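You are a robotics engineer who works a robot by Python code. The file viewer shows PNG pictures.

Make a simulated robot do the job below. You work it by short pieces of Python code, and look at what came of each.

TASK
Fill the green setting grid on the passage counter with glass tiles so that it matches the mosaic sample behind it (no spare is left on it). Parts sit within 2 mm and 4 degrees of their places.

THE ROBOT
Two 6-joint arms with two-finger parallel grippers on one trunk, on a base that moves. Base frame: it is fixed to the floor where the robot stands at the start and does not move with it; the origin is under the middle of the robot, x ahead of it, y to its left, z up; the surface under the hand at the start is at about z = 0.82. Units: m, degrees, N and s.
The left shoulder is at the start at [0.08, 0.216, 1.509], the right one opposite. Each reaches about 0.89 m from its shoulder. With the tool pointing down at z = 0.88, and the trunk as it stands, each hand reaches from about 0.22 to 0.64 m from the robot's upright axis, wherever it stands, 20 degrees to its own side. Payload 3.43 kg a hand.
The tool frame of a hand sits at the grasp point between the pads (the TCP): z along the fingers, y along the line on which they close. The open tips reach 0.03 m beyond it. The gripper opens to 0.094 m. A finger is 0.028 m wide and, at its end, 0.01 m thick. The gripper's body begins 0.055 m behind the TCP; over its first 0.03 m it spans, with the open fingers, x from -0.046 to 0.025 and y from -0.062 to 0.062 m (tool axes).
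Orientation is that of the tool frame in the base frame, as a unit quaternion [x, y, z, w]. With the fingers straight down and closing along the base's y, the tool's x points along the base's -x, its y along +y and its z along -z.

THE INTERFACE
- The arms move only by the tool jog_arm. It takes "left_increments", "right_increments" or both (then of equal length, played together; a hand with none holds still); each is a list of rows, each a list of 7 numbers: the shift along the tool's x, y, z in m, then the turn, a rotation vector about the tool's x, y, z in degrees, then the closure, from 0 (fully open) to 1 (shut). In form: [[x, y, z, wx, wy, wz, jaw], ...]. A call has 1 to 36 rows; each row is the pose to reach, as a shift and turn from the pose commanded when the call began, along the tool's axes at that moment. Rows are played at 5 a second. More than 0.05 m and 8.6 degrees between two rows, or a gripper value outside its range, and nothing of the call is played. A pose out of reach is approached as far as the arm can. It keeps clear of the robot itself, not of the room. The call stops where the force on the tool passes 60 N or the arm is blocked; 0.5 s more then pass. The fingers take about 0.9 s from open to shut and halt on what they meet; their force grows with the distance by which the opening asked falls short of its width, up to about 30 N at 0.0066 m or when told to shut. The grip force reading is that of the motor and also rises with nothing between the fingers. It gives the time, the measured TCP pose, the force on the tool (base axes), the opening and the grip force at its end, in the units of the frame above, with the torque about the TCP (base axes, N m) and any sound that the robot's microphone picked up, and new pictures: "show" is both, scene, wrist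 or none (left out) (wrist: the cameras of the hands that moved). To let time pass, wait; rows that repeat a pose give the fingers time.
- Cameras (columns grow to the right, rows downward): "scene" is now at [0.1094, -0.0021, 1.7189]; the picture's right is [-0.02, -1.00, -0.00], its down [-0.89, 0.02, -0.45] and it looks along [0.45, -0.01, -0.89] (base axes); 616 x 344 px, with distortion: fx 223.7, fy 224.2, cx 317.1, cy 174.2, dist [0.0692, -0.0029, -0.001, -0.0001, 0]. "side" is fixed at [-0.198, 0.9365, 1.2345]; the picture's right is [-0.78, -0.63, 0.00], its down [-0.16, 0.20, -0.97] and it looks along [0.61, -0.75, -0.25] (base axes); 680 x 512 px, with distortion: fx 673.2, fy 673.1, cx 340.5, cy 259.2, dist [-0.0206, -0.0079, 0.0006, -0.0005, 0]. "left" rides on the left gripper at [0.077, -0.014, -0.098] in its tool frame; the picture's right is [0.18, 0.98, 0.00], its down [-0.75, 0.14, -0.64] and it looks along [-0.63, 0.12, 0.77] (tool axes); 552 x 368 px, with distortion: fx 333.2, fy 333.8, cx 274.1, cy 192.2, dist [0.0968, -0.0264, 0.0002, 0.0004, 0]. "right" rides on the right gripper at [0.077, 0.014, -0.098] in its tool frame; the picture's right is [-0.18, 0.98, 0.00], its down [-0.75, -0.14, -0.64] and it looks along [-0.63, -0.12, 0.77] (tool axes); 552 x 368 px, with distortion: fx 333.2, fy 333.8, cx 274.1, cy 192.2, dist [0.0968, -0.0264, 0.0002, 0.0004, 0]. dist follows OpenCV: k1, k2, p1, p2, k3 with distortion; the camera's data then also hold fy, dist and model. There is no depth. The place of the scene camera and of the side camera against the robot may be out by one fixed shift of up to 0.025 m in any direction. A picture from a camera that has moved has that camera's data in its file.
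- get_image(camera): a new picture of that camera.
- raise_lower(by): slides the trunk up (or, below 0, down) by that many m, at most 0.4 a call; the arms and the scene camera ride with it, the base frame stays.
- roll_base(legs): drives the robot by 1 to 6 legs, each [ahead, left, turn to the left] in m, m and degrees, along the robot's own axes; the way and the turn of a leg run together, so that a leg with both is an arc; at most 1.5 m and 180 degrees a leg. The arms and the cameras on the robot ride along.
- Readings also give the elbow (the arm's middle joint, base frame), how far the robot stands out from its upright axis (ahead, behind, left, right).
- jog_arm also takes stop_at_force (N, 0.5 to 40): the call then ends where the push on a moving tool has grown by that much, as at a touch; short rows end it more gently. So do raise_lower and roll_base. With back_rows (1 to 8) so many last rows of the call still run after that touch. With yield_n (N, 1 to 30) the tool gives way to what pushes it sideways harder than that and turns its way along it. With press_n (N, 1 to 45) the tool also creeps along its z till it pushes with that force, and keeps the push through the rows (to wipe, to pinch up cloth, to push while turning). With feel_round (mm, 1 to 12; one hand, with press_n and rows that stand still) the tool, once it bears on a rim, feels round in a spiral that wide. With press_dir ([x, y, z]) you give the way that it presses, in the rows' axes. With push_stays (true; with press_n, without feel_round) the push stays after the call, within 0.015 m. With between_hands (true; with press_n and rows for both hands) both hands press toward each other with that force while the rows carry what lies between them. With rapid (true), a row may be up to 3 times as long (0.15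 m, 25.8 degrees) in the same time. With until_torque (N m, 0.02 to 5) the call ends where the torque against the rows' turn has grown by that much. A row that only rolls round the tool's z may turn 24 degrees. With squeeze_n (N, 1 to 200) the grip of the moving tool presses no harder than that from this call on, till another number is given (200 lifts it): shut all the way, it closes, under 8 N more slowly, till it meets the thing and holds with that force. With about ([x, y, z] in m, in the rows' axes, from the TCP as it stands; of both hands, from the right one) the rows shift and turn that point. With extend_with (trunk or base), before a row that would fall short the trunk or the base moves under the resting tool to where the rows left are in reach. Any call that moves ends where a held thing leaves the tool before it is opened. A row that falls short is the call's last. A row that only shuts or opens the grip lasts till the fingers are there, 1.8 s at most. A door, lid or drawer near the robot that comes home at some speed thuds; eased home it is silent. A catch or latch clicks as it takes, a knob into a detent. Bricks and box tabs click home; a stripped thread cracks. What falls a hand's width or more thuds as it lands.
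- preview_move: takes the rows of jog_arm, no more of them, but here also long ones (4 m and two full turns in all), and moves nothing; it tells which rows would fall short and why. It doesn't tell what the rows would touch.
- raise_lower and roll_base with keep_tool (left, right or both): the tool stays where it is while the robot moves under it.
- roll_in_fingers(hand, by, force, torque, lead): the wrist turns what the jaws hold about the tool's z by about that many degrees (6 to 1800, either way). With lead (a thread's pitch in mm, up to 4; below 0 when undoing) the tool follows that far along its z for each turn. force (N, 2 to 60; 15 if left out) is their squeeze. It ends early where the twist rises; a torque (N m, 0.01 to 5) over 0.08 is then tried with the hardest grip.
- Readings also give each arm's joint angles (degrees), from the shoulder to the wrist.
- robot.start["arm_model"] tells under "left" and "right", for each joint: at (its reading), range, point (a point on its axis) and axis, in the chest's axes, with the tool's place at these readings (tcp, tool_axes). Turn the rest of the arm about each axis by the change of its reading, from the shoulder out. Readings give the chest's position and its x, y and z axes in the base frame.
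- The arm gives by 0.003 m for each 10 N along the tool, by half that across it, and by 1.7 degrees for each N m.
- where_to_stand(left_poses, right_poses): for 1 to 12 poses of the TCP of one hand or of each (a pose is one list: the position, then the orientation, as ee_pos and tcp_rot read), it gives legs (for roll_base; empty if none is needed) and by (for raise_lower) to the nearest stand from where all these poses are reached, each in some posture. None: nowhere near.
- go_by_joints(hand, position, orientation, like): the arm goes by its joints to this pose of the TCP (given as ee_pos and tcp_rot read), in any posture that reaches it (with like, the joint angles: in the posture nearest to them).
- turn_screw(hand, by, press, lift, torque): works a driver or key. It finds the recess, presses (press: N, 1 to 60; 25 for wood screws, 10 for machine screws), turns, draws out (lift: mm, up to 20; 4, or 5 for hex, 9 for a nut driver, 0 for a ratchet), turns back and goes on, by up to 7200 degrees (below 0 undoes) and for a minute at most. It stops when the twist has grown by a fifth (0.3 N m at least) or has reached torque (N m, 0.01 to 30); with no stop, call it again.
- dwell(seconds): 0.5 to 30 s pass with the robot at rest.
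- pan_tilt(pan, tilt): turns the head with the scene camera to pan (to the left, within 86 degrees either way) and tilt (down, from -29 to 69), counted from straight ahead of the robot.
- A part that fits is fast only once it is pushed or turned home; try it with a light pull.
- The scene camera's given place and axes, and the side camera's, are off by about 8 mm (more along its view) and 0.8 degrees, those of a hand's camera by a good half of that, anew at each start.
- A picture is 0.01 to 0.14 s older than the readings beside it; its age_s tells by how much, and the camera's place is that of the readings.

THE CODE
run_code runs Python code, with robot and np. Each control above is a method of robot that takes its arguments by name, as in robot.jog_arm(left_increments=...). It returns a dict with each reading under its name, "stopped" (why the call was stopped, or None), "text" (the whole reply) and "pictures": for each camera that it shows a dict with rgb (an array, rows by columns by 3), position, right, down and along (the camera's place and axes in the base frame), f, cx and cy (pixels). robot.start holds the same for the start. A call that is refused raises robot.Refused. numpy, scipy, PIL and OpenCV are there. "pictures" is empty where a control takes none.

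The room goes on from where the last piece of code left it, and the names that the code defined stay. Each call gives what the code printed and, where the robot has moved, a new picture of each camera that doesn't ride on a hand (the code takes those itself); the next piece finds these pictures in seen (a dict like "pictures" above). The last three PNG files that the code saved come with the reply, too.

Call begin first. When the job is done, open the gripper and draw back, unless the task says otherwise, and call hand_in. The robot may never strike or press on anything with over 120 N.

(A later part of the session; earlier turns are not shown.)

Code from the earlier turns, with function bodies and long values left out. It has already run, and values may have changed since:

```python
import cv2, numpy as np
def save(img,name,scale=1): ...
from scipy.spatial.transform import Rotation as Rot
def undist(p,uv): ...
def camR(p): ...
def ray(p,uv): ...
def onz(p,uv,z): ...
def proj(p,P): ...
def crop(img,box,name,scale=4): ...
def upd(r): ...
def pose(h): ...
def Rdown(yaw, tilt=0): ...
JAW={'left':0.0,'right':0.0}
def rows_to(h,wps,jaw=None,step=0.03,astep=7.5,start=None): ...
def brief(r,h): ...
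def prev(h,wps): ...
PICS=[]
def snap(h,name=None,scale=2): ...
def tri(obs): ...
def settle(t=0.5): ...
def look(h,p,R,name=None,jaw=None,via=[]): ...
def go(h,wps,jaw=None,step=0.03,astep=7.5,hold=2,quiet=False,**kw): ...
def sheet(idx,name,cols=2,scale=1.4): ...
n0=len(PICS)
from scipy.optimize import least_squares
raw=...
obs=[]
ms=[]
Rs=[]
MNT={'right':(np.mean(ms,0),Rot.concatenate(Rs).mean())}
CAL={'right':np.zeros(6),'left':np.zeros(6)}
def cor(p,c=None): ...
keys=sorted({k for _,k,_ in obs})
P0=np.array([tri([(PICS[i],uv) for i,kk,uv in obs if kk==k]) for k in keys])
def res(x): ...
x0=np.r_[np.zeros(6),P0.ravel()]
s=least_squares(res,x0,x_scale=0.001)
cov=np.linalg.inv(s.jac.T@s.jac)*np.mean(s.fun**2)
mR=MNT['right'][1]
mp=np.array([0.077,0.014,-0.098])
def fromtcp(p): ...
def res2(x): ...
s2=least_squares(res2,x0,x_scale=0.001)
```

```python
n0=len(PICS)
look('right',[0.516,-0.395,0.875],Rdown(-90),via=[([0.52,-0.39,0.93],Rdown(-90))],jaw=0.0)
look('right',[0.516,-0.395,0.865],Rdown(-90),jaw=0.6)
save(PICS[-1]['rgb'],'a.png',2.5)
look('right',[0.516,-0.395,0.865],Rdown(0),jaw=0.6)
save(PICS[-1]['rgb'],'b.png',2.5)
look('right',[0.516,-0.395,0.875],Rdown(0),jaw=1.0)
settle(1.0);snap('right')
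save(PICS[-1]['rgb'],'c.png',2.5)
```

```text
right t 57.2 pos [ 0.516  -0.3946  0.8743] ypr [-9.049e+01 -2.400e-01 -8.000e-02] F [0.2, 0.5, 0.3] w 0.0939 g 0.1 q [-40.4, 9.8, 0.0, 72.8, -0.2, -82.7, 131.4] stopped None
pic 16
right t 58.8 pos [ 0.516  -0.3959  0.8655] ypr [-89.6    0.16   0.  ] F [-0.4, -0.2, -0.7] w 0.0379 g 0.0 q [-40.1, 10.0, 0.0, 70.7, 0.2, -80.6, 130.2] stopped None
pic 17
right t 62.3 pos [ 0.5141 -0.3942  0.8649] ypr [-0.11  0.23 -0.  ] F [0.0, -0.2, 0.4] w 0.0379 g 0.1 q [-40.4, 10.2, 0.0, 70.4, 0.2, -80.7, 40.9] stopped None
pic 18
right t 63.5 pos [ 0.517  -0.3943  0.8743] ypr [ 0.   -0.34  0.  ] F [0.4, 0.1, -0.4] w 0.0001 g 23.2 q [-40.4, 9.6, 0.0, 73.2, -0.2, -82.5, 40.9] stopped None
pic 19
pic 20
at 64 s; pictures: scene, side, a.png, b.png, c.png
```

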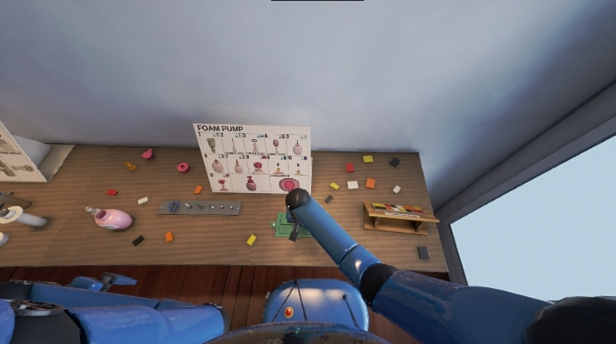

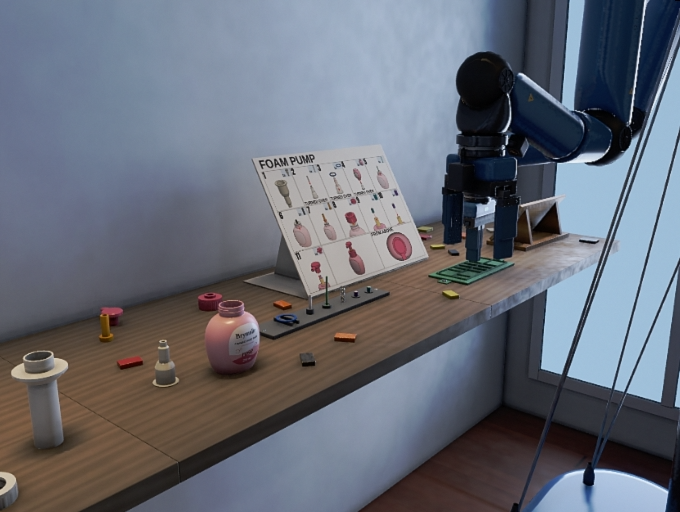

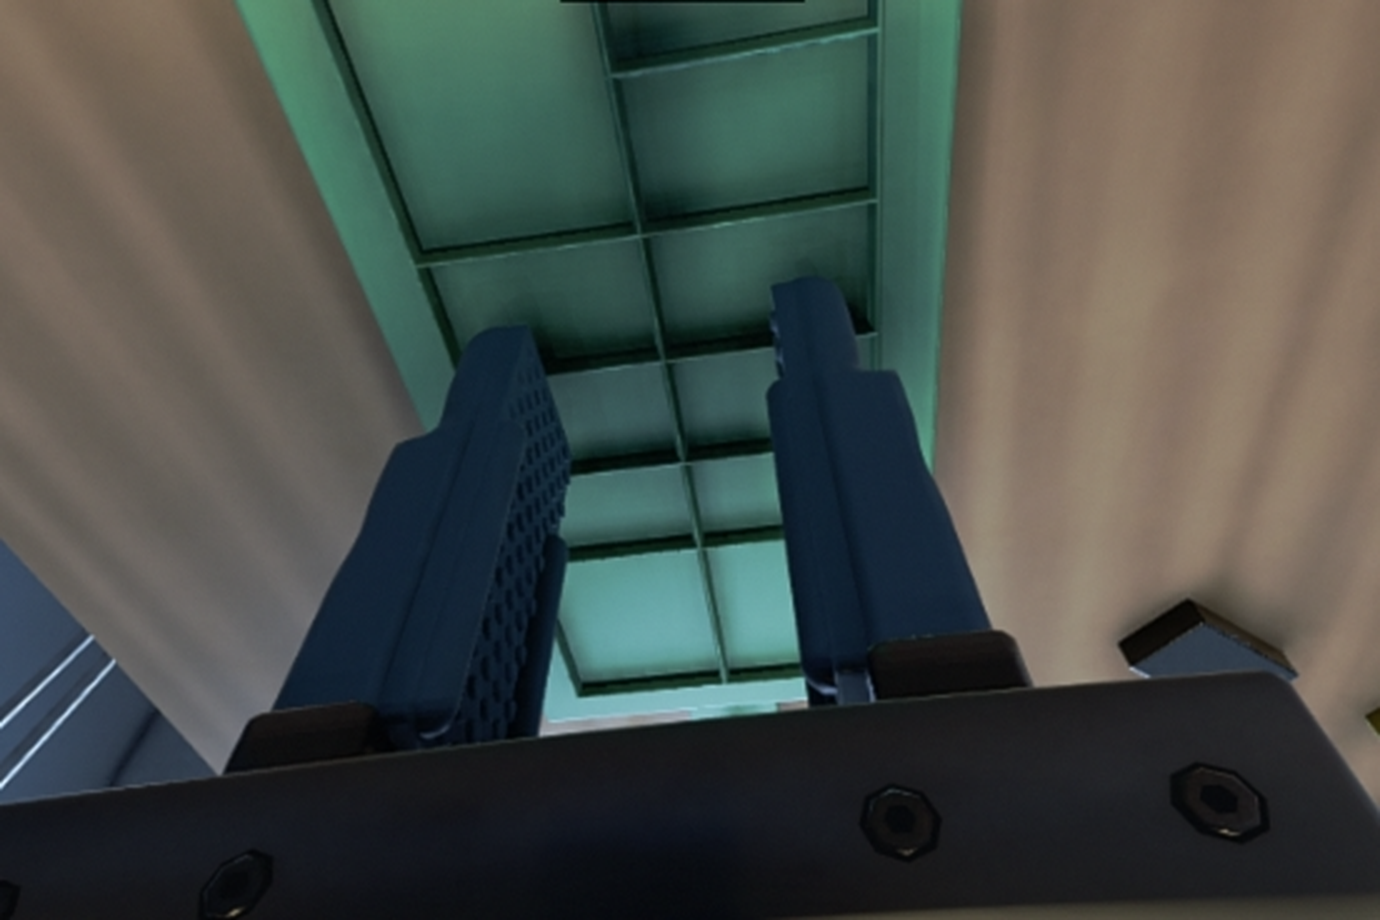

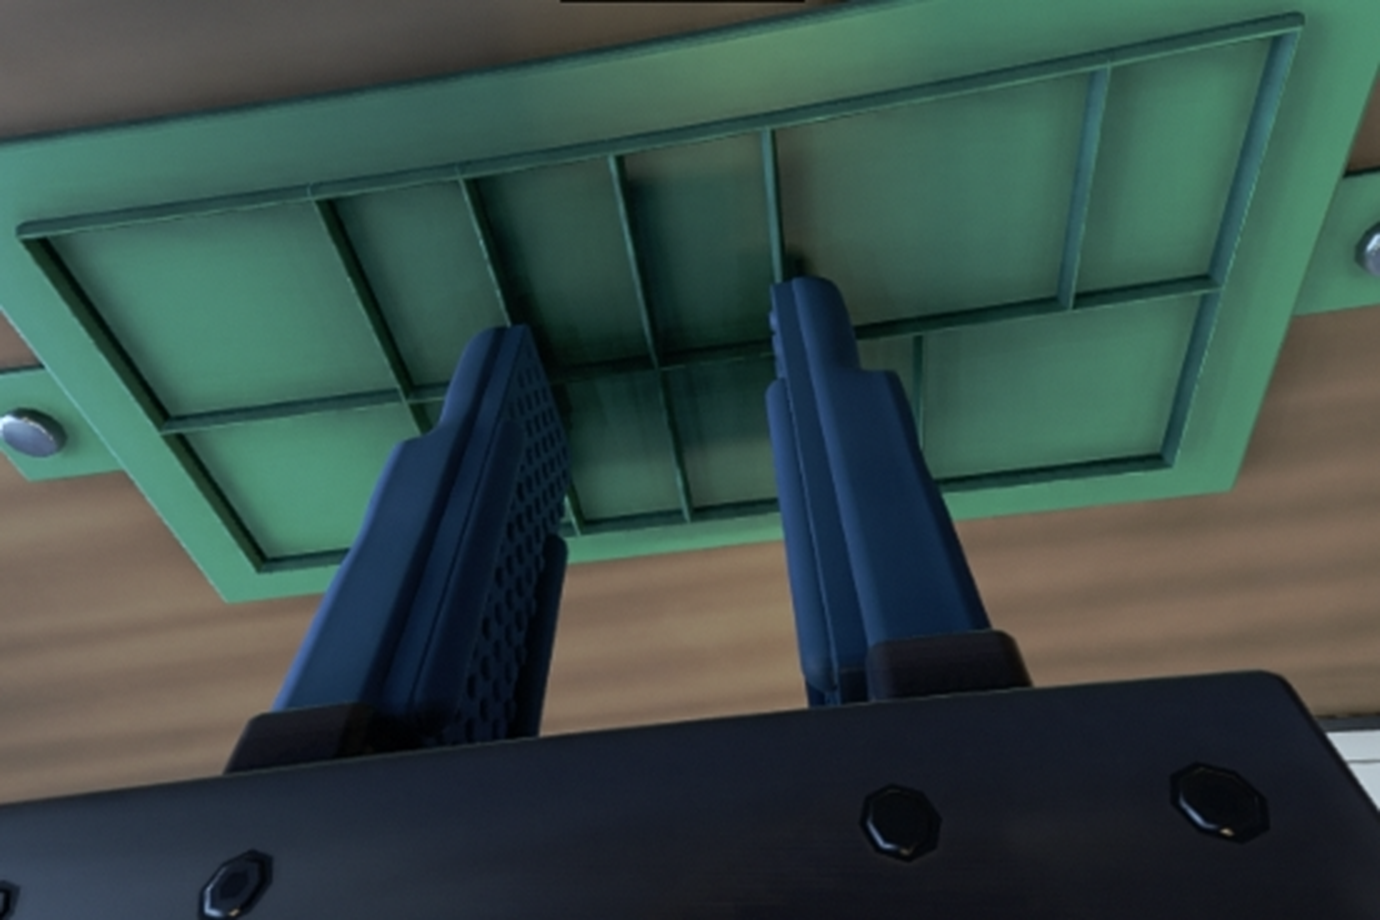

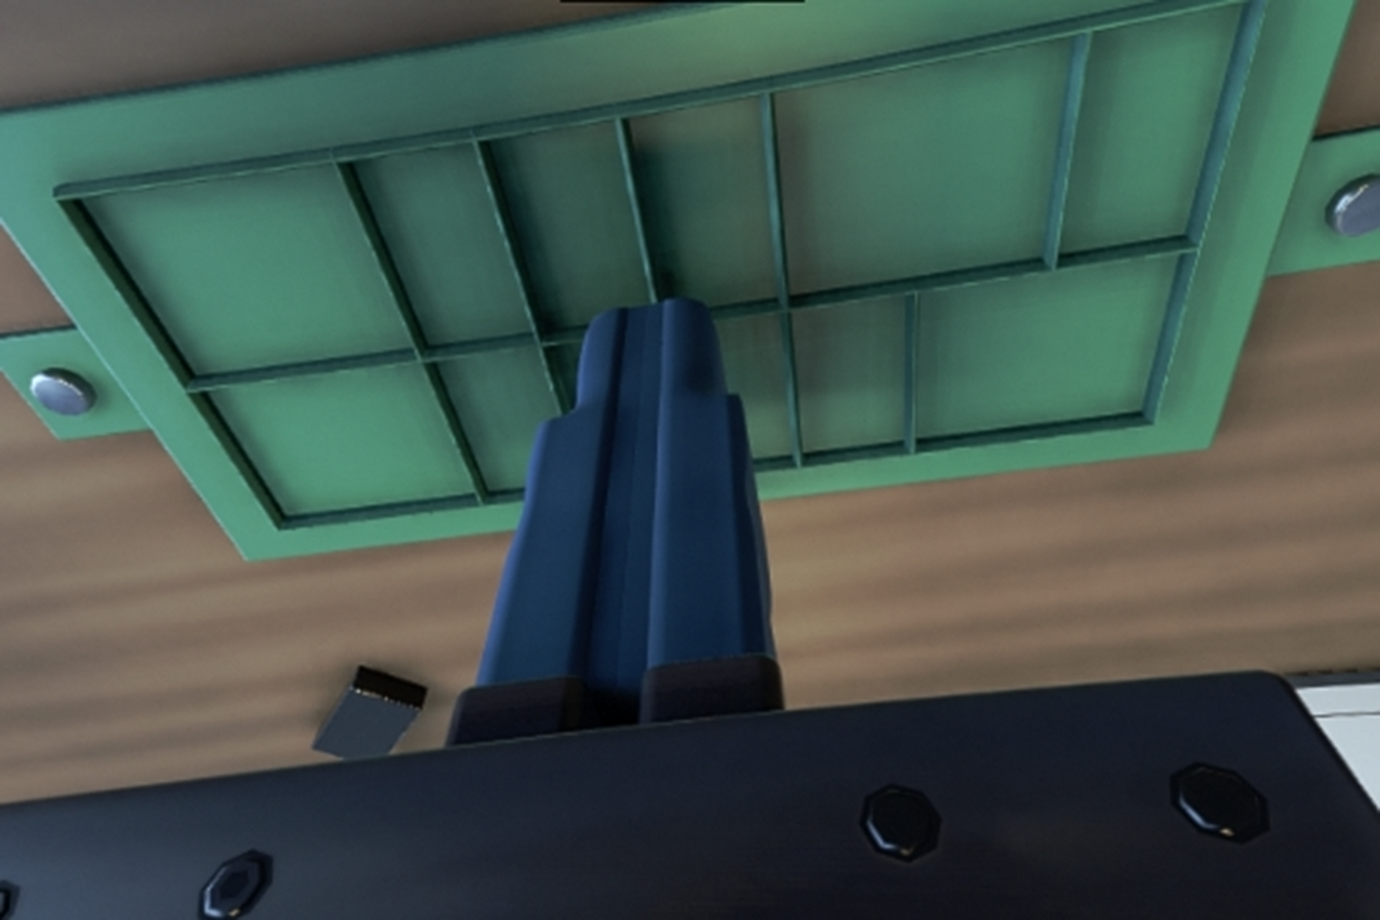

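```python
def down_touch(h,dist,f=3.0,step=0.0006,**kw):
    p,R=pose(h)
    rows=rows_to(h,[(p-[0,0,dist],R)],step=step)
    r=upd(robot.jog_arm(**{h+'_increments':rows},stop_at_force=f,**kw))
    brief(r,h); return r
go('right',[([0.43,-0.40,0.875],Rdown(0)),([0.43,-0.40,0.858],Rdown(0))])
r=down_touch('right',0.02)
r=settle(1.0); brief(r,'right'); snap('right','a.png')
go('right',[([0.43,-0.40,0.875],Rdown(0))])
go('right',[([0.499,-0.466,0.875],Rdown(-90)),([0.499,-0.466,0.862],Rdown(-90))])
snap('right','b.png')
```

```text
right t 65.7 pos [ 0.4293 -0.3997  0.8597] ypr [0.   0.11 0.  ] F [-0.2, -0.8, -0.1] w 0.0001 g 23.9 q [-49.1, -0.5, 0.0, 82.5, 0.1, -82.1, 49.6] stopped None
right t 69.7 pos [ 0.4294 -0.3992  0.85  ] ypr [0.   0.11 0.  ] F [-0.8, -0.7, 0.5] w 0.0001 g 24.3 q [-49.0, -0.1, 0.0, 80.3, 0.1, -80.3, 49.6] stopped stopped in row 17 (right hand): the force on the tool changed by as much as was asked; the commanded pose now lies on the row's line, as far along as the tool got
right t 70.7 pos [ 0.4294 -0.3992  0.85  ] ypr [0.   0.11 0.  ] F [-0.4, -0.7, 0.3] w 0.0001 g 23.2 q [-49.0, -0.1, 0.0, 80.3, 0.2, -80.3, 49.6] stopped None
pic 21
right t 71.3 pos [ 0.4302 -0.4021  0.8756] ypr [0.   0.11 0.  ] F [-0.6, 0.1, 0.9] w 0.0001 g 23.7 q [-48.8, -1.2, 0.0, 86.0, 0.2, -85.0, 49.3] stopped None
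right t 74.6 pos [ 0.4994 -0.4662  0.8625] ypr [-9.008e+01  8.000e-02 -2.400e-01] F [0.3, -1.1, 0.1] w 0.0001 g 23.0 q [-33.2, 0.9, 0.0, 81.4, 0.1, -82.3, 123.7] stopped None
pic 22
at 75 s; pictures: scene, side, a.png, b.png
```

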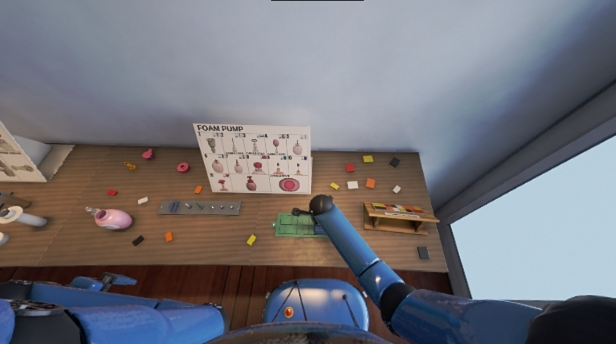

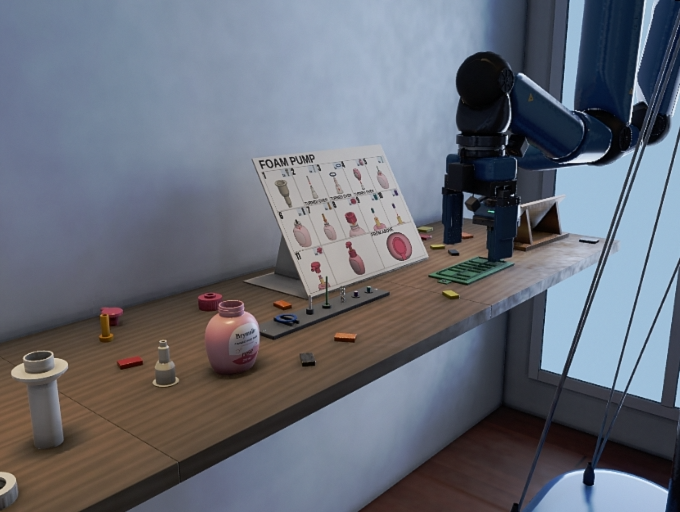

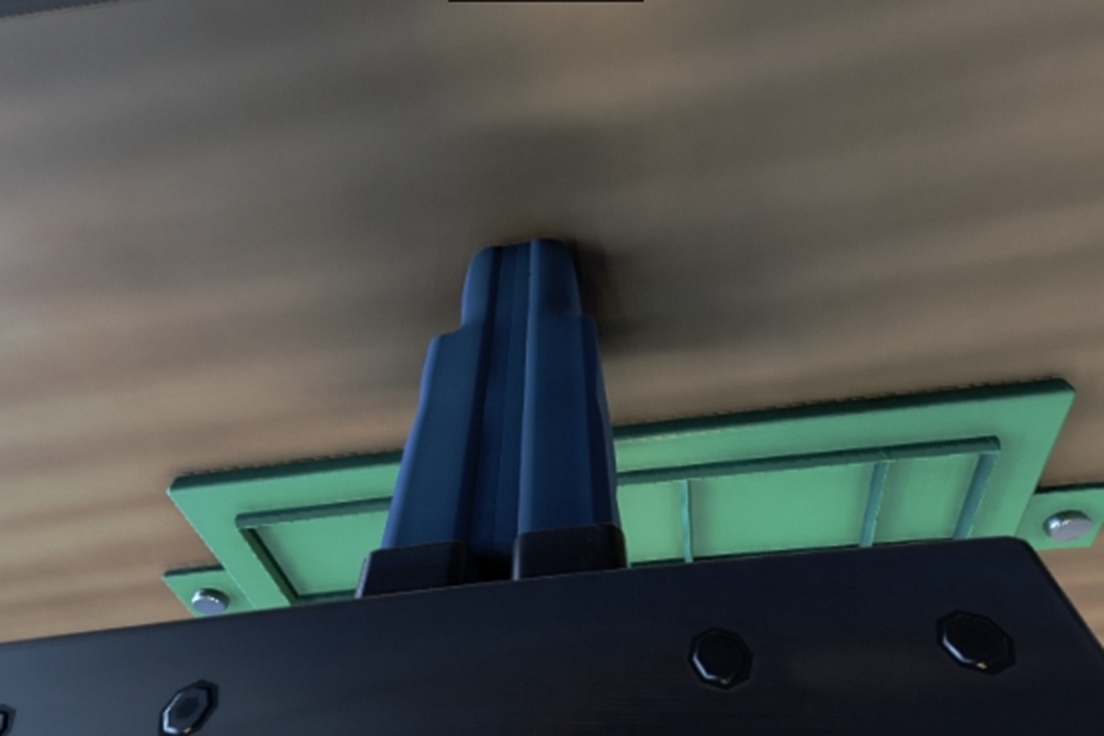

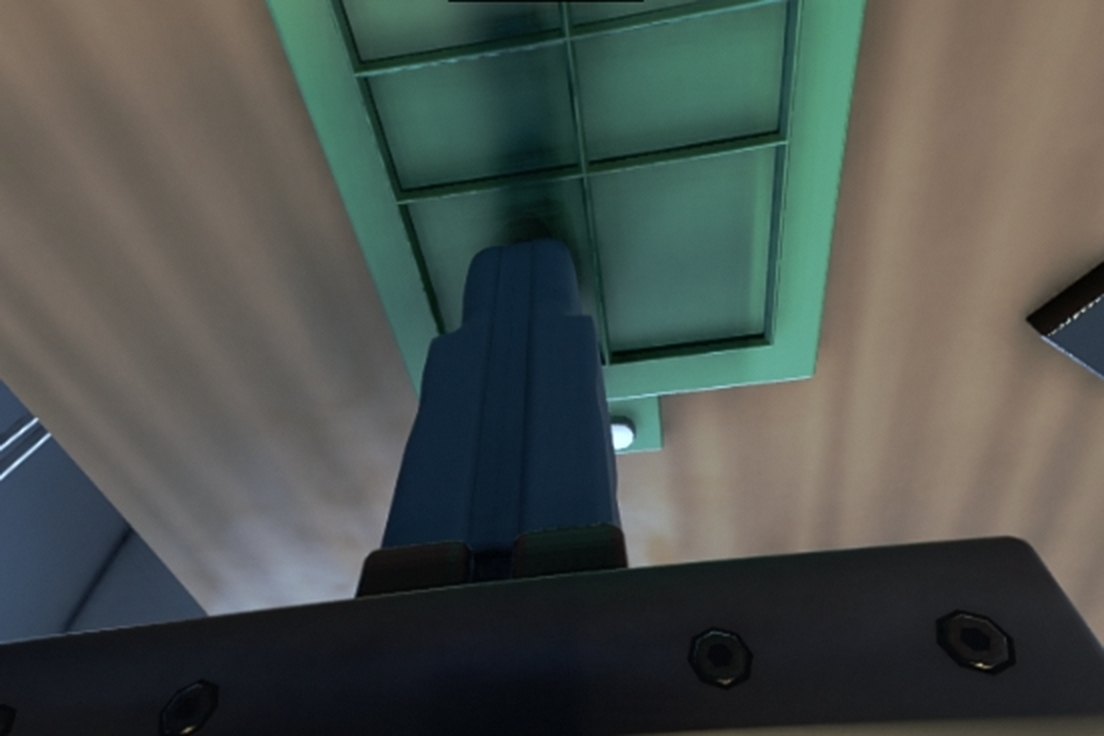

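```python
r=down_touch('right',0.015)
r=settle(1.0); brief(r,'right'); snap('right','a.png')
go('right',[([0.499,-0.466,0.90],Rdown(-90))])
n0=len(PICS)
look('right',[0.60,-0.49,0.90],Rdown(0),jaw=0.0)
look('right',[0.63,-0.49,0.88],Rdown(-30),jaw=0.0)
save(PICS[n0]['rgb'],'b.png',2.5);save(PICS[n0+1]['rgb'],'c.png',2.5)
```

```text
right t 78.0 pos [ 0.5002 -0.4646  0.8566] ypr [-9.0e+01  8.0e-02 -2.4e-01] F [0.5, 0.5, 0.0] w 0.0001 g 23.9 q [-33.4, 1.1, 0.0, 80.0, 0.1, -81.2, 123.8] stopped stopped in row 14 (right hand): the force on the tool changed by as much as was asked; the commanded pose now lies on the row's line, as far along as the tool got
right t 79.0 pos [ 0.5    -0.4656  0.8558] ypr [-90.     0.16  -0.16] F [-0.3, 0.4, 1.0] w 0.0001 g 23.6 q [-33.2, 1.0, 0.0, 80.1, 0.1, -81.2, 123.7] stopped None
pic 23
right t 79.9 pos [ 0.4988 -0.4647  0.8995] ypr [-90.08  -0.16   0.16] F [-0.3, 0.9, 0.4] w 0.0001 g 23.6 q [-33.7, -0.5, 0.0, 89.9, -0.3, -89.3, 124.2] stopped None
right t 83.4 pos [ 0.5993 -0.4913  0.9006] ypr [ 0.11  0.12 -0.46] F [0.2, 0.3, -0.7] w 0.0937 g 0.1 q [-23.1, 12.3, 0.0, 74.2, -0.3, -86.7, 23.5] stopped None
pic 24
right t 85.7 pos [ 0.6298 -0.489   0.8801] ypr [-3.002e+01 -2.000e-02  3.600e-01] F [0.4, 0.8, -0.1] w 0.0937 g 0.1 q [-21.5, 18.0, 0.0, 62.3, 0.2, -80.0, 52.0] stopped None
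pic 25
at 86 s; pictures: scene, side, a.png, b.png, c.png
```

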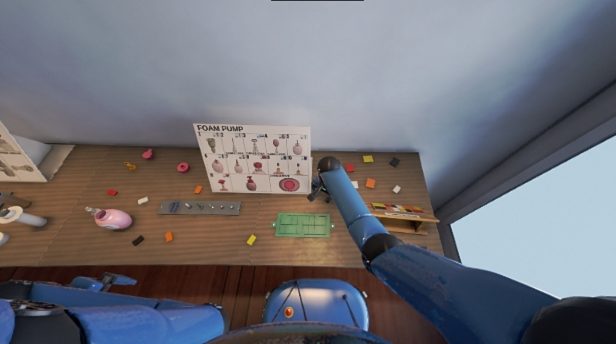

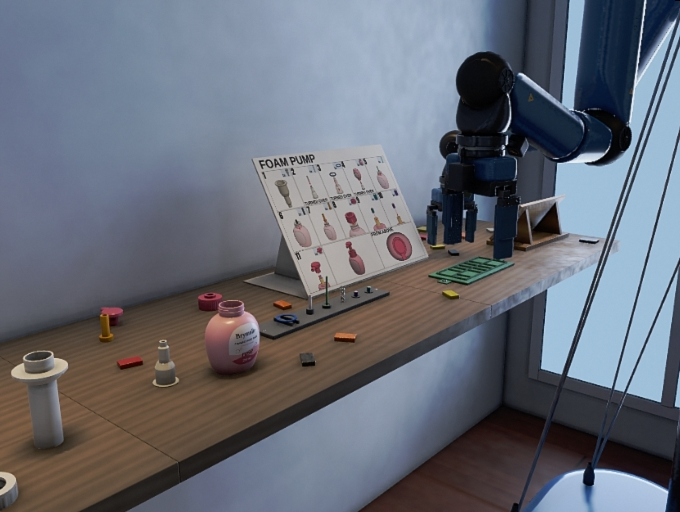

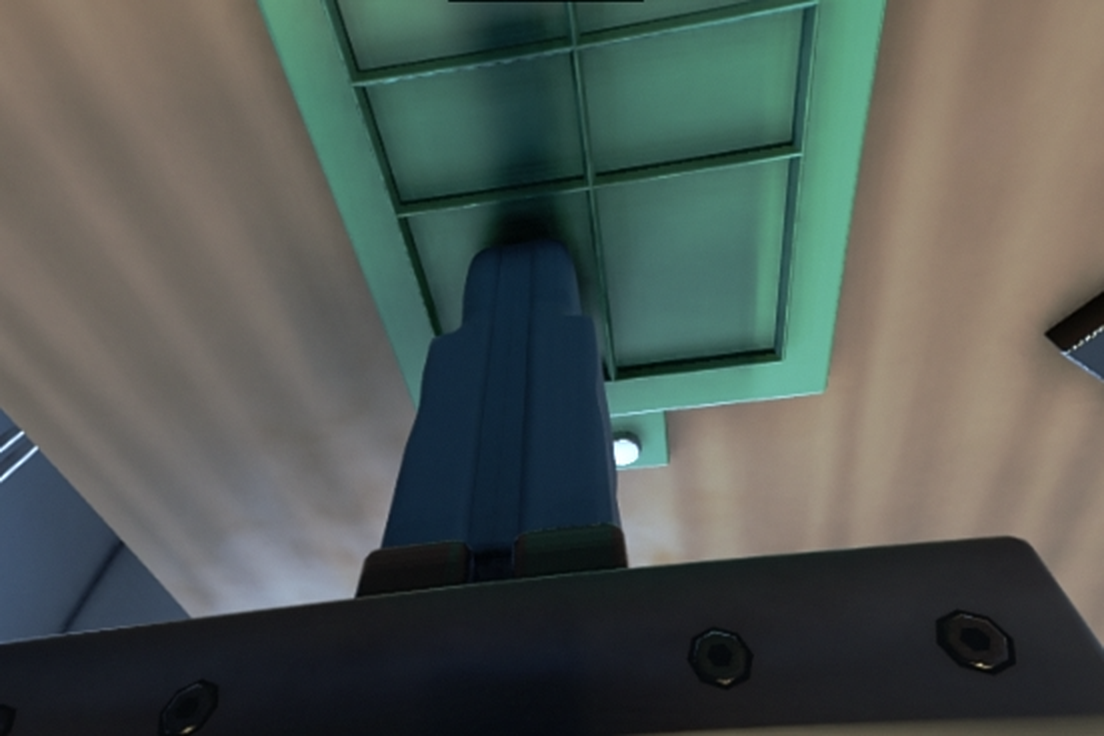

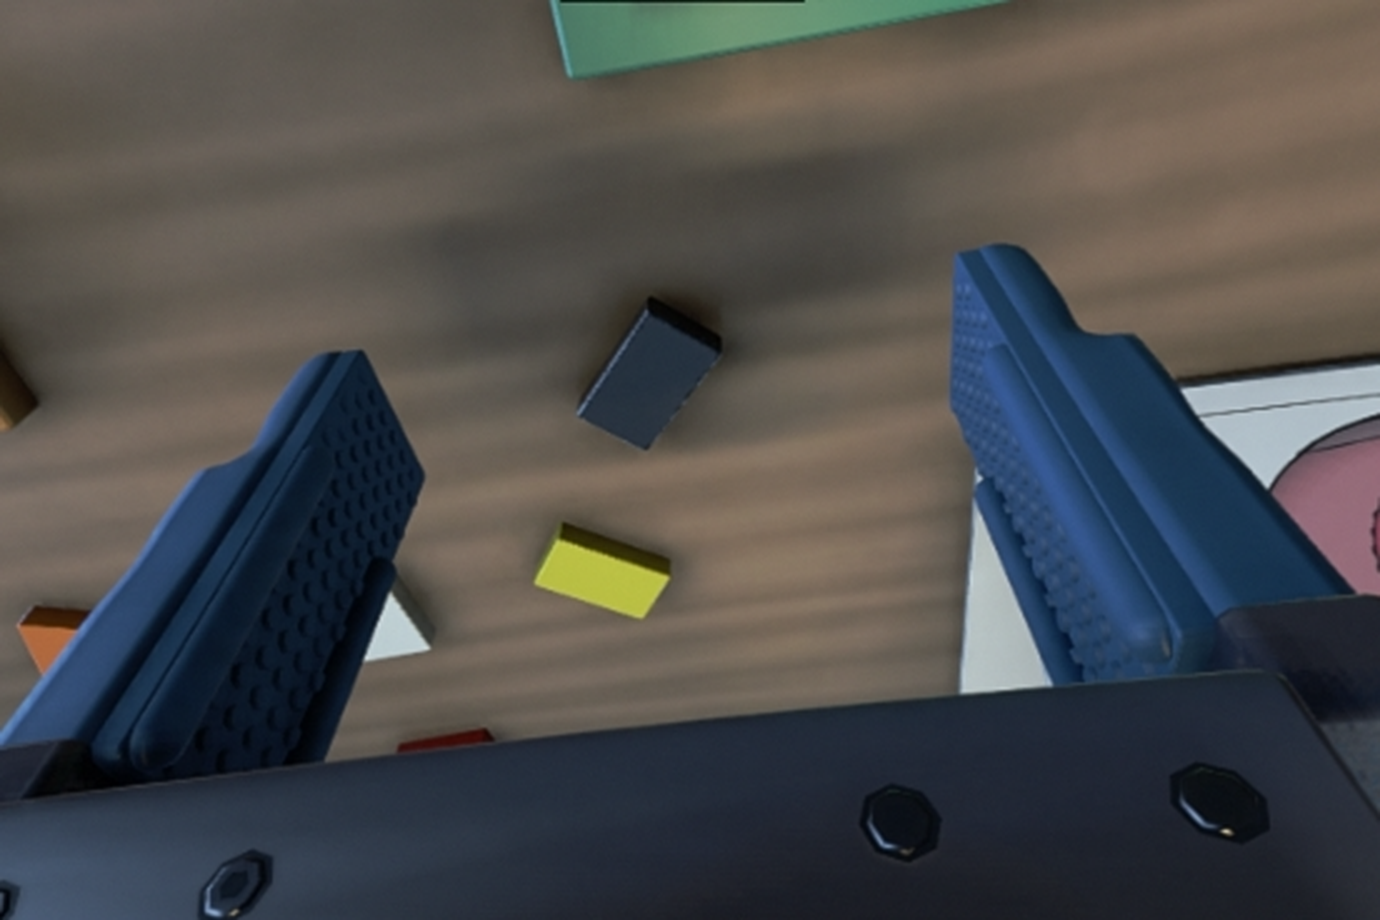

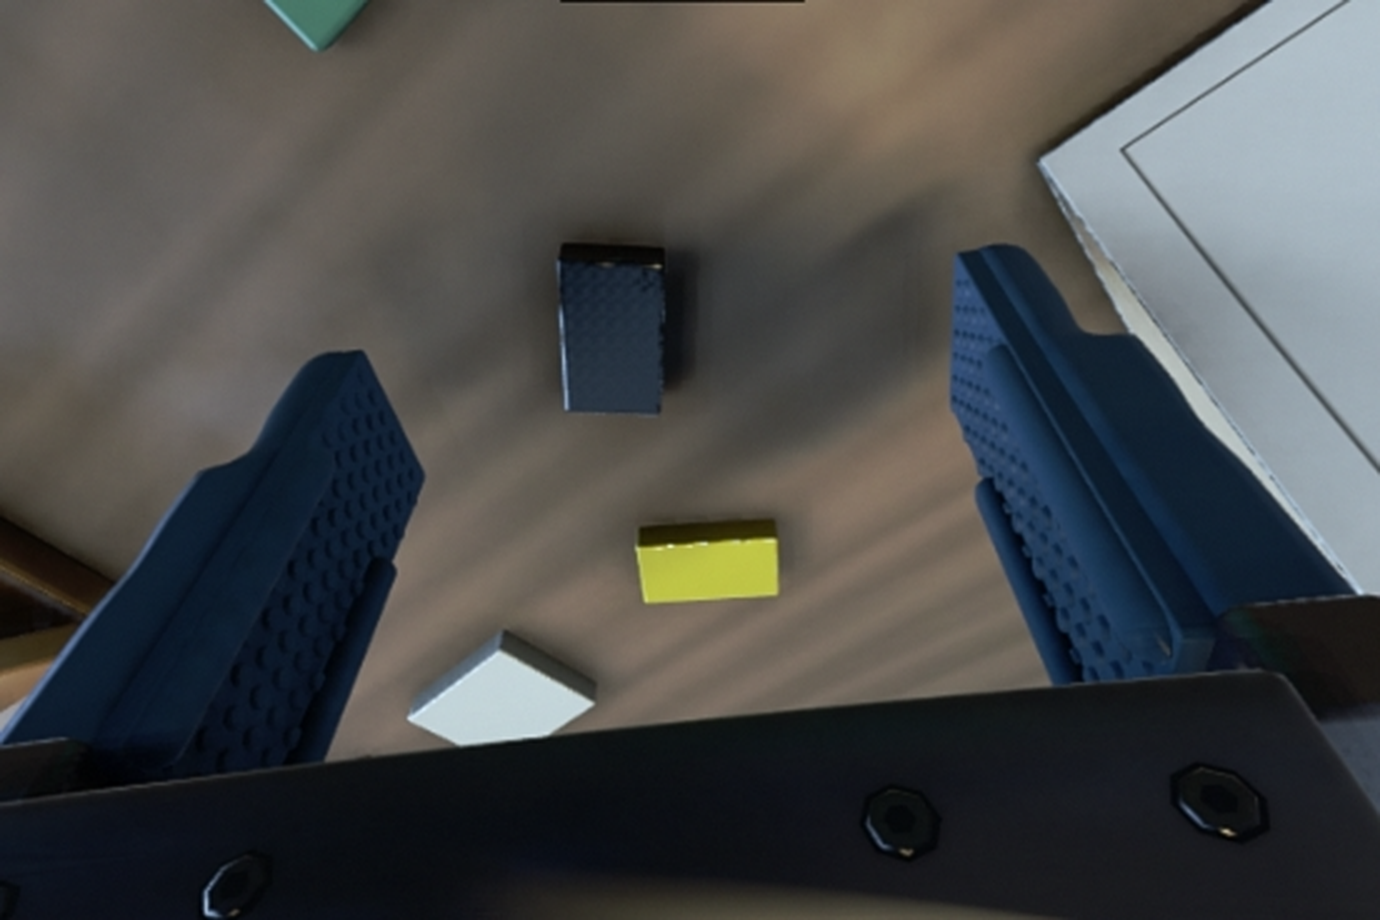

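```python
def toolcam(h,c=None):
    # camera dict in the tool frame
    p=dict([q for q in PICS if q['cam']==h][-1]); p['position']=MP[h]; M=MR[h].as_matrix(); p['right'],p['down'],p['along']=M.T
    return cor(p,c)
MP={'right':np.array([0.077,0.014,-0.098]),'left':np.array([0.077,-0.014,-0.098])}
MR={'right':Rot.concatenate([PICS[i]['R'].inv()*Rot.from_matrix(camR(PICS[i])) for i in range(8,26)]).mean()}
print(np.mean([PICS[i]['R'].inv().apply(PICS[i]['position']-PICS[i]['tcp']) for i in range(8,26)],0))
f25=lambda u,v:((u+.5)/2.5-.5,(v+.5)/2.5-.5)
for c in [np.zeros(6),s.x[:6],s2.x[:6]]:
    tc=toolcam('right',c)
    print((onz(tc,[f25(362,351),f25(425,477),f25(957,253),f25(950,405),f25(644,304),f25(526,325),f25(773,284)],0.03)*1000).round(1).tolist())
crop(PICS[25]['rgb'],(110,120,200,220),'a.png',10)
crop(PICS[25]['rgb'],(350,80,440,180),'b.png',10)
crop(PICS[18]['rgb'],(0,60,180,240),'c.png',7)
```

```text
[ 0.07652034  0.01418664 -0.09805452]
[[11.3, -56.0, 30.0], [-17.7, -56.3, 30.0], [10.6, 45.9, 30.0], [-19.3, 45.5, 30.0], [11.4, -5.5, 30.0], [11.2, -26.4, 30.0], [11.0, 16.4, 30.0]]
[[15.1, -48.5, 30.0], [-11.3, -47.9, 30.0], [16.8, 45.2, 30.0], [-10.6, 45.5, 30.0], [16.4, -2.2, 30.0], [15.7, -21.4, 30.0], [16.5, 17.9, 30.0]]
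[[10.1, -53.2, 30.0], [-19.0, -53.2, 30.0], [9.7, 50.2, 30.0], [-20.5, 49.8, 30.0], [10.4, -2.1, 30.0], [10.1, -23.2, 30.0], [10.0, 20.1, 30.0]]
at 86 s; pictures: a.png, b.png, c.png
```

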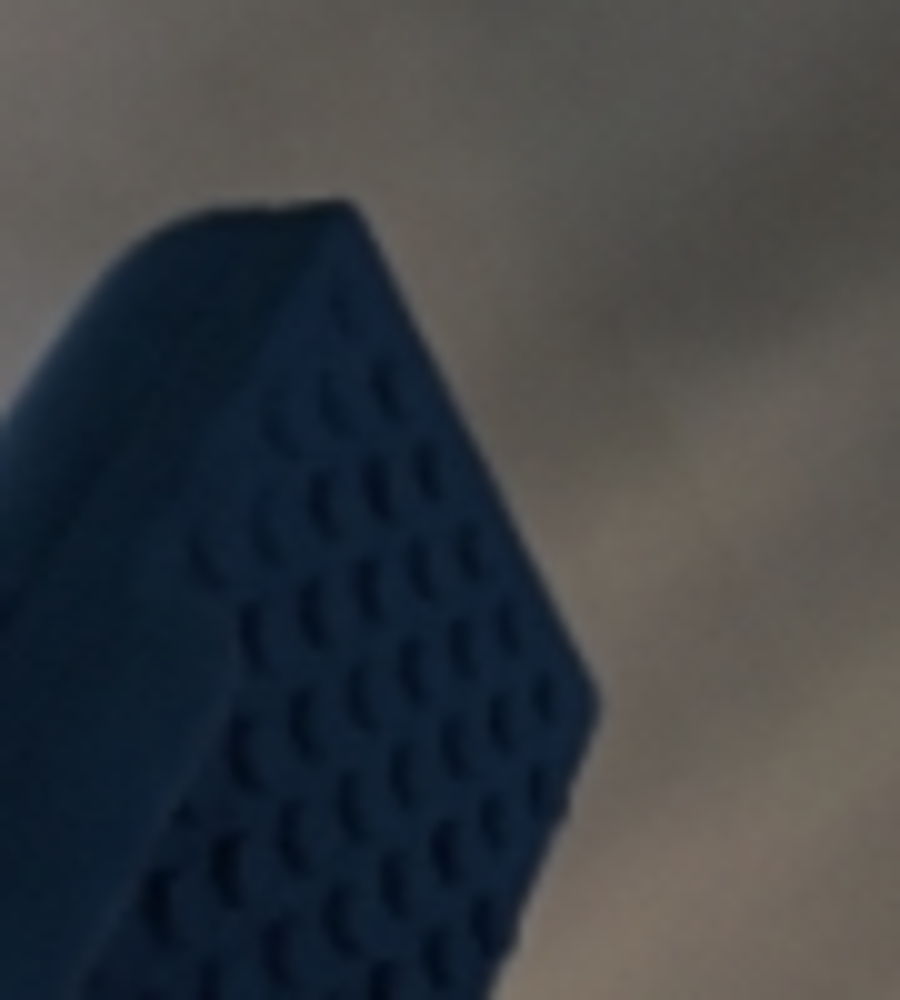

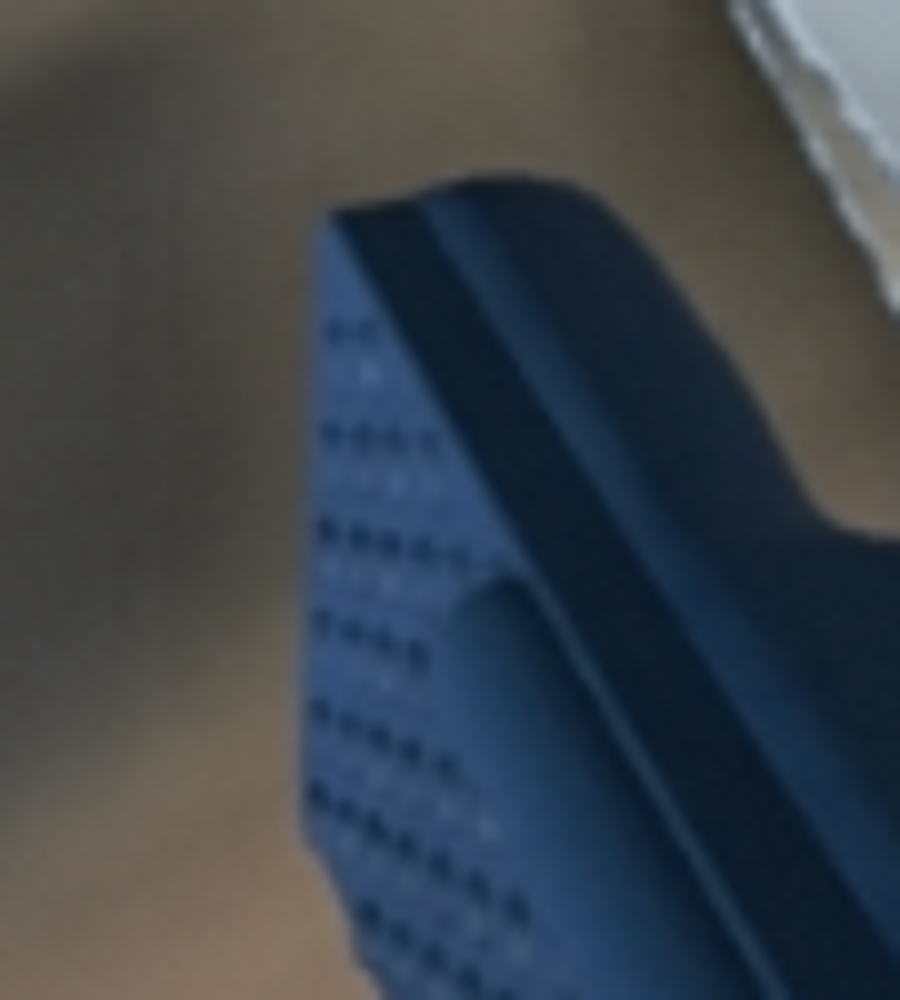

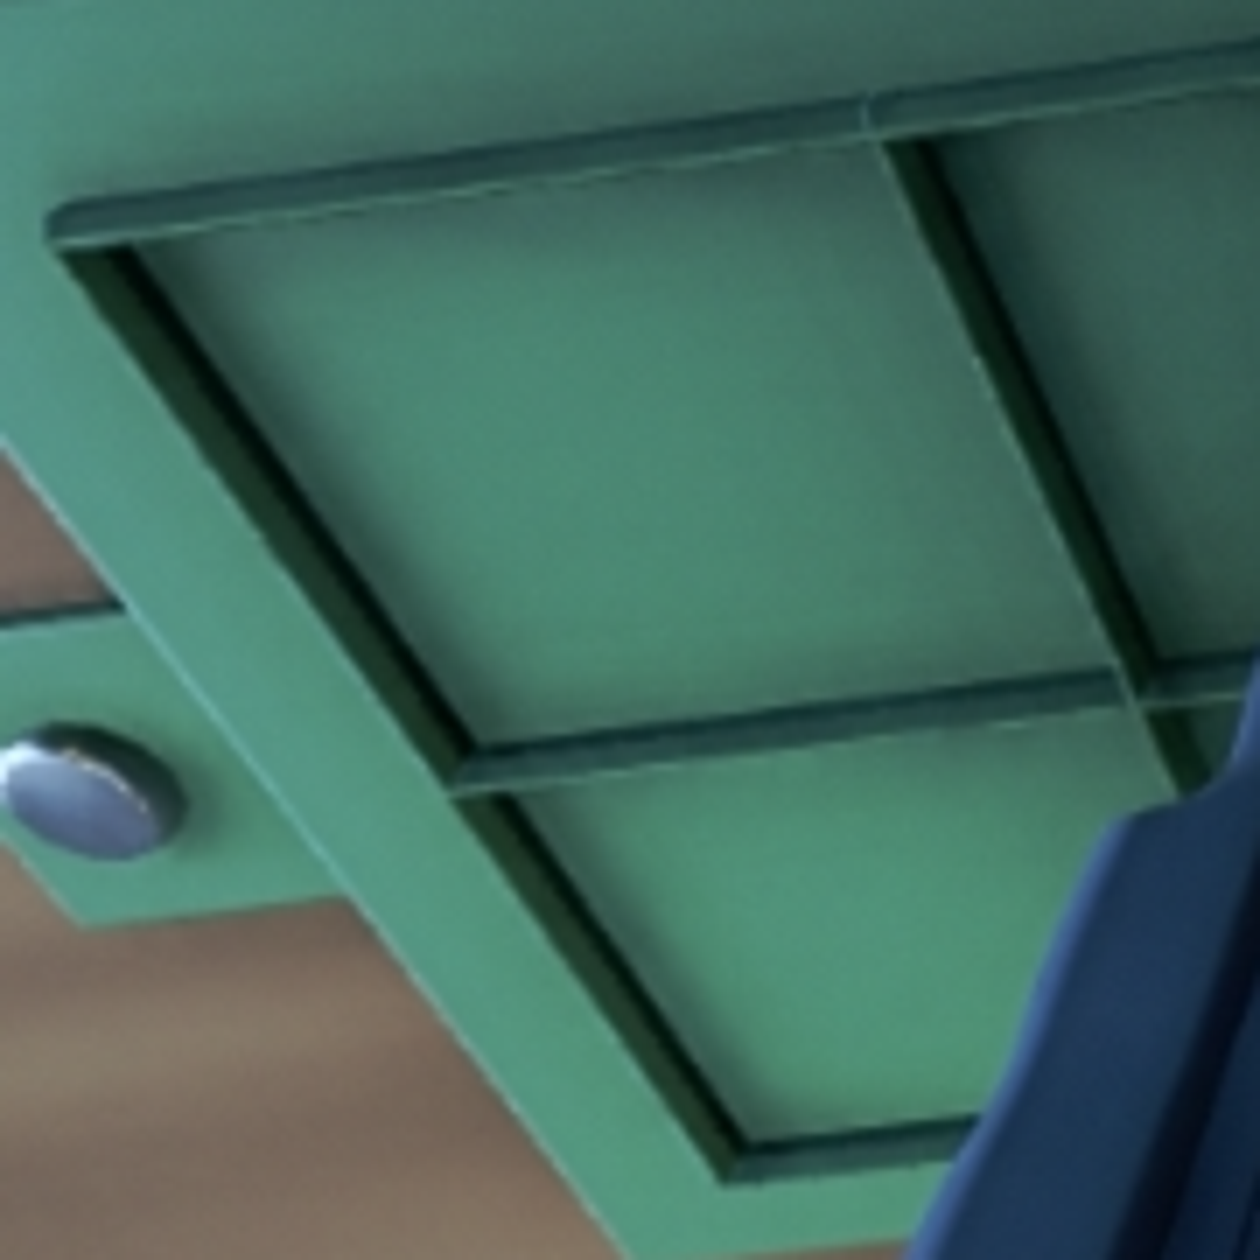

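```python
from scipy.ndimage import map_coordinates, gaussian_filter
def fproj(p,P,M=None):
    M=np.array([p['right'],p['down'],p['along']]).T if M is None else M
    Pc=(P-p['position'])@M; x=Pc[:,0]/Pc[:,2]; y=Pc[:,1]/Pc[:,2]
    k1,k2,p1,p2,_=p['dist']; r2=np.minimum(x*x+y*y,2.0); d=1+k1*r2+k2*r2*r2
    return np.c_[p['f']*(x*d+2*p1*x*y+p2*(r2+2*x*x))+p['cx'],p['fy']*(y*d+p1*(r2+2*y*y)+2*p2*x*y)+p['cy']]
def handmask(h,w,margin=0.0015):
    tc=toolcam(h); m=np.zeros((368,552),np.uint8)
    for sg in(-1,1):
        for (z0,z1,th,xw) in [(0.008,0.03,0.0105,0.014),(-0.012,0.012,0.017,0.015),(-0.056,-0.012,0.024,0.015)]:
            P=np.array([[x,sg*y,z] for x in(-xw-margin,xw+margin) for y in(w/2-margin,w/2+th+margin) for z in(z0,z1+margin)])
            cv2.fillConvexPoly(m,cv2.convexHull(fproj(tc,P).round().astype(np.int32)),1)
    poly=np.array([(0,292),(250,285),(505,235),(552,232),(552,368),(0,368)]) if h=='right' else np.array([(0,200),(70,205),(300,245),(552,265),(552,368),(0,368)])
    if h=='right' and w<0.06: poly=np.array([(0,316),(510,263),(552,300),(552,368),(0,368)])
    cv2.fillPoly(m,[poly.astype(np.int32)],1)
    m[:3]=1;m[-3:]=1;m[:,:3]=1;m[:,-3:]=1
    return m
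# grid dims: pu,pv,t,h,A,B,tp
GD=np.array([0.0345,0.0235,0.0015,0.004,0.0485,0.1085,0.004])
KN=[0,2,3,4,5,7,8]; KF=[0,2,3,4,5,6,8]
def grid_pts(gd,camg,tmpl=None):
    """edge sample points in grid frame; returns P, tangent, outward normal, kind"""
    pu,pv,t,h,A,B,tp=gd; out=[]
    def rib(c,T,N):
        sg=np.sign((camg-c)@N) if tmpl is None else None
        out.append((c,T,N))
    ex=np.array([1.,0,0]);ey=np.array([0,1.,0])
    C=[];T=[];N=[];K=[]
    for iu in(-1,0,1):
        for k in range(8):
            for f in(0.25,0.42,0.58,0.75): C.append([iu*pu,(k-4+f)*pv,0]);T.append(ey);N.append(ex);K.append(0)
    for row,ks in((-1,KN),(0,KF)):
        for k in ks:
            for f in np.linspace(0.18,0.82,7): C.append([(row+f)*pu,(k-4)*pv,0]);T.append(ex);N.append(ey);K.append(0)
    C=np.array(C);T=np.array(T);N=np.array(N)
    if tmpl is None:
        d=((camg-C)*N).sum(1); sg=np.sign(d); tan=np.abs(d)/camg[2]
    else: sg,tan=tmpl[0],tmpl[1]
    Nn=N*sg[:,None]
    near=C+Nn*t/2
    far=C+np.array([0,0,h])-Nn*0.0002
    P=[near,far];TT=[T,T];NN=[Nn,-Nn];KK=[np.zeros(len(C)),np.where(tan>0.35,1,-1)]
    C2=[];T2=[];N2=[]
    for s_ in(-1,1):
        for f in np.linspace(-0.96,0.96,50): C2.append([s_*A,f*B,0]);T2.append(ey);N2.append(s_*ex)
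        for f in list(np.linspace(-0.92,-0.35,10))+list(np.linspace(0.35,0.92,10)): C2.append([f*A,s_*B,0]);T2.append(ex);N2.append(s_*ey)
    C2=np.array(C2);T2=np.array(T2);N2=np.array(N2)
    facing=(((camg-C2)*N2).sum(1)>0) if tmpl is None else tmpl[2]
    C2[facing,2]=-tp
    P.append(C2);TT.append(T2);NN.append(N2);KK.append(np.where(facing,3,2))
    return np.vstack(P),np.vstack(TT),np.vstack(NN),np.concatenate(KK),(sg,tan,facing)
def g2w(g,P):
    return Rot.from_euler('z',g[3]).apply(P)+g[:3]
def w2g(g,P):
    return Rot.from_euler('z',-g[3]).apply(P-g[:3])
def chans(p):
    if 'lum' not in p:
        a=p['rgb'].astype(float); p['lum']=gaussian_filter(np.log(a[...,1]+12),0.6)
        p['grn']=gaussian_filter((a[...,1]-a[...,0])/(a[...,1]+a[...,0]+10),0.6)
    return p['lum'],p['grn']
def search(img,uv,n,rng,pol):
    ss=np.arange(-rng-0.5,rng+0.51,0.25)
    tt=np.c_[-n[:,1],n[:,0]]
    prof=0
    for a in(-1.5,0,1.5):
        pts=uv[:,None,:]+n[:,None,:]*ss[None,:,None]+tt[:,None,:]*a
        prof=prof+map_coordinates(img,[pts[...,1],pts[...,0]],order=3 if False else 1,mode='nearest')/3
    g=(prof[:,4:]-prof[:,:-4]); sc_=ss[2:-2]
    g=g*pol if pol else np.abs(g)
    i=g.argmax(1); gm=g.max(1); ok=(i>0)&(i<len(sc_)-1)
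    wgt=np.clip(g-0.6*gm[:,None],0,None)*(np.abs(sc_[None,:]-sc_[i][:,None])<1.3)
    off=(wgt*sc_).sum(1)/(wgt.sum(1)+1e-12)
    return off,gm,ok
def grid_meas(p,cam,g,gd,rng,mask):
    camg=w2g(g,cam['position']); P,T,N,K,tm=grid_pts(gd,camg)
    Pw=g2w(g,P); uv=fproj(cam,Pw); t=fproj(cam,g2w(g,P+T*0.001))-uv; t/=np.linalg.norm(t,axis=1,keepdims=True)
    n=np.c_[-t[:,1],t[:,0]]; n*=np.sign(((fproj(cam,g2w(g,P+N*0.001))-uv)*n).sum(1))[:,None]
    ok=(K>=0)&((Pw-cam['position'])@cam['along']>0.03)
    for a in(-3,0,3):
        q=(uv+n*a).round().astype(int); ins=(q[:,0]>=0)&(q[:,0]<552)&(q[:,1]>=0)&(q[:,1]<368)
        ok&=ins; ok[ins]&=mask[q[ins,1],q[ins,0]]==0
    lum,grn=chans(p)
    o1,g1,k1=search(lum,uv,n,rng,1); o2,g2,k2=search(grn,uv,n,rng+1,-1)
    off=np.where(K<2,o1,o2); ok&=np.where(K<2,k1&(g1>0.05),k2&(g2>0.04))
    return dict(idx=np.where(ok)[0],uv=(uv+n*off[:,None])[ok],n=n[ok],tm=tm,K=K[ok])
def grid_res(cam,g,gd,m):
    P=grid_pts(gd,None,m['tm'])[0][m['idx']]
    return ((fproj(cam,g2w(g,P))-m['uv'])*m['n']).sum(1)
def fused(p):
    # mean of the picture's camera pose and that from the TCP reading
    h=p['cam']; q=dict(p)
    q['position']=(p['position']+p['tcp']+p['R'].apply(MP[h]))/2
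    M=Rot.concatenate([Rot.from_matrix(camR(p)),p['R']*MR[h]]).mean().as_matrix(); q['right'],q['down'],q['along']=M.T
    return q
def nudge(q,d):
    q=dict(q); M=Rot.from_rotvec(d[3:6]).as_matrix()@np.array([q['right'],q['down'],q['along']]).T
    q['position']=q['position']+d[:3]; q['right'],q['down'],q['along']=M.T; return q
FT=[((145.0,139.6),(1,-1)),((169.5,190.3),(-1,-1)),((381.6,100.6),(1,1)),((379.6,163.0),(-1,1))]
def ftres(c,xw=0.0135):
    tc=toolcam('right',c)
    return np.concatenate([fproj(tc,np.array([[sx*xw,sy*0.0472,0.03]]))[0]-uv for uv,(sx,sy) in FT])
# first: points + fingertips
def res3(x):
    P=x[6:].reshape(-1,3); cs={i:cor(fused(PICS[i]),x[:6]) for i in raw}
    return np.concatenate([proj(cs[i],P[keys.index(k)])[0]-uv for i,k,uv in obs]+[x[:3]/0.005*0.5,x[3:6]/0.008*0.5,ftres(x[:6])*1.0])
s3=least_squares(res3,x0,x_scale=0.001)
print('after',np.sqrt(np.mean(s3.fun**2)),s3.x[:3]*1000,np.degrees(s3.x[3:6]),s3.fun[-8:].round(1))
for k,P in zip(keys,s3.x[6:].reshape(-1,3)): print(k,P.round(4))
CAL['right']=s3.x[:6].copy()
print((onz(toolcam('right'),[uv for uv,_ in FT]+[f25(644,304)],0.03)*1000).round(1).tolist())
```

```text
after 0.8576847589488776 [ 3.40629223 -2.9449085   7.59840525] [ 0.81881039  0.28162136 -0.73478365] [ 0.9 -0.   1.1  0.2  0.8  1.8  0.4 -1.4]
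c2 [ 0.5156 -0.4423  0.8246]
c3 [ 0.516  -0.4188  0.8252]
c4 [ 0.5166 -0.3958  0.8252]
c5 [ 0.517  -0.3725  0.8248]
fl [ 0.5657 -0.2898  0.8225]
fr [ 0.5632 -0.5066  0.8199]
nl [ 0.4694 -0.2875  0.821 ]
nr [ 0.4659 -0.5024  0.8213]
sL [ 0.5179 -0.2775  0.8218]
sR [ 0.5139 -0.5158  0.8217]
[[13.5, -47.6, 30.0], [-13.3, -47.6, 30.0], [14.3, 46.9, 30.0], [-14.2, 47.0, 30.0], [14.2, -0.8, 30.0]]
at 86 s; pictures: none, as the robot has not moved
```

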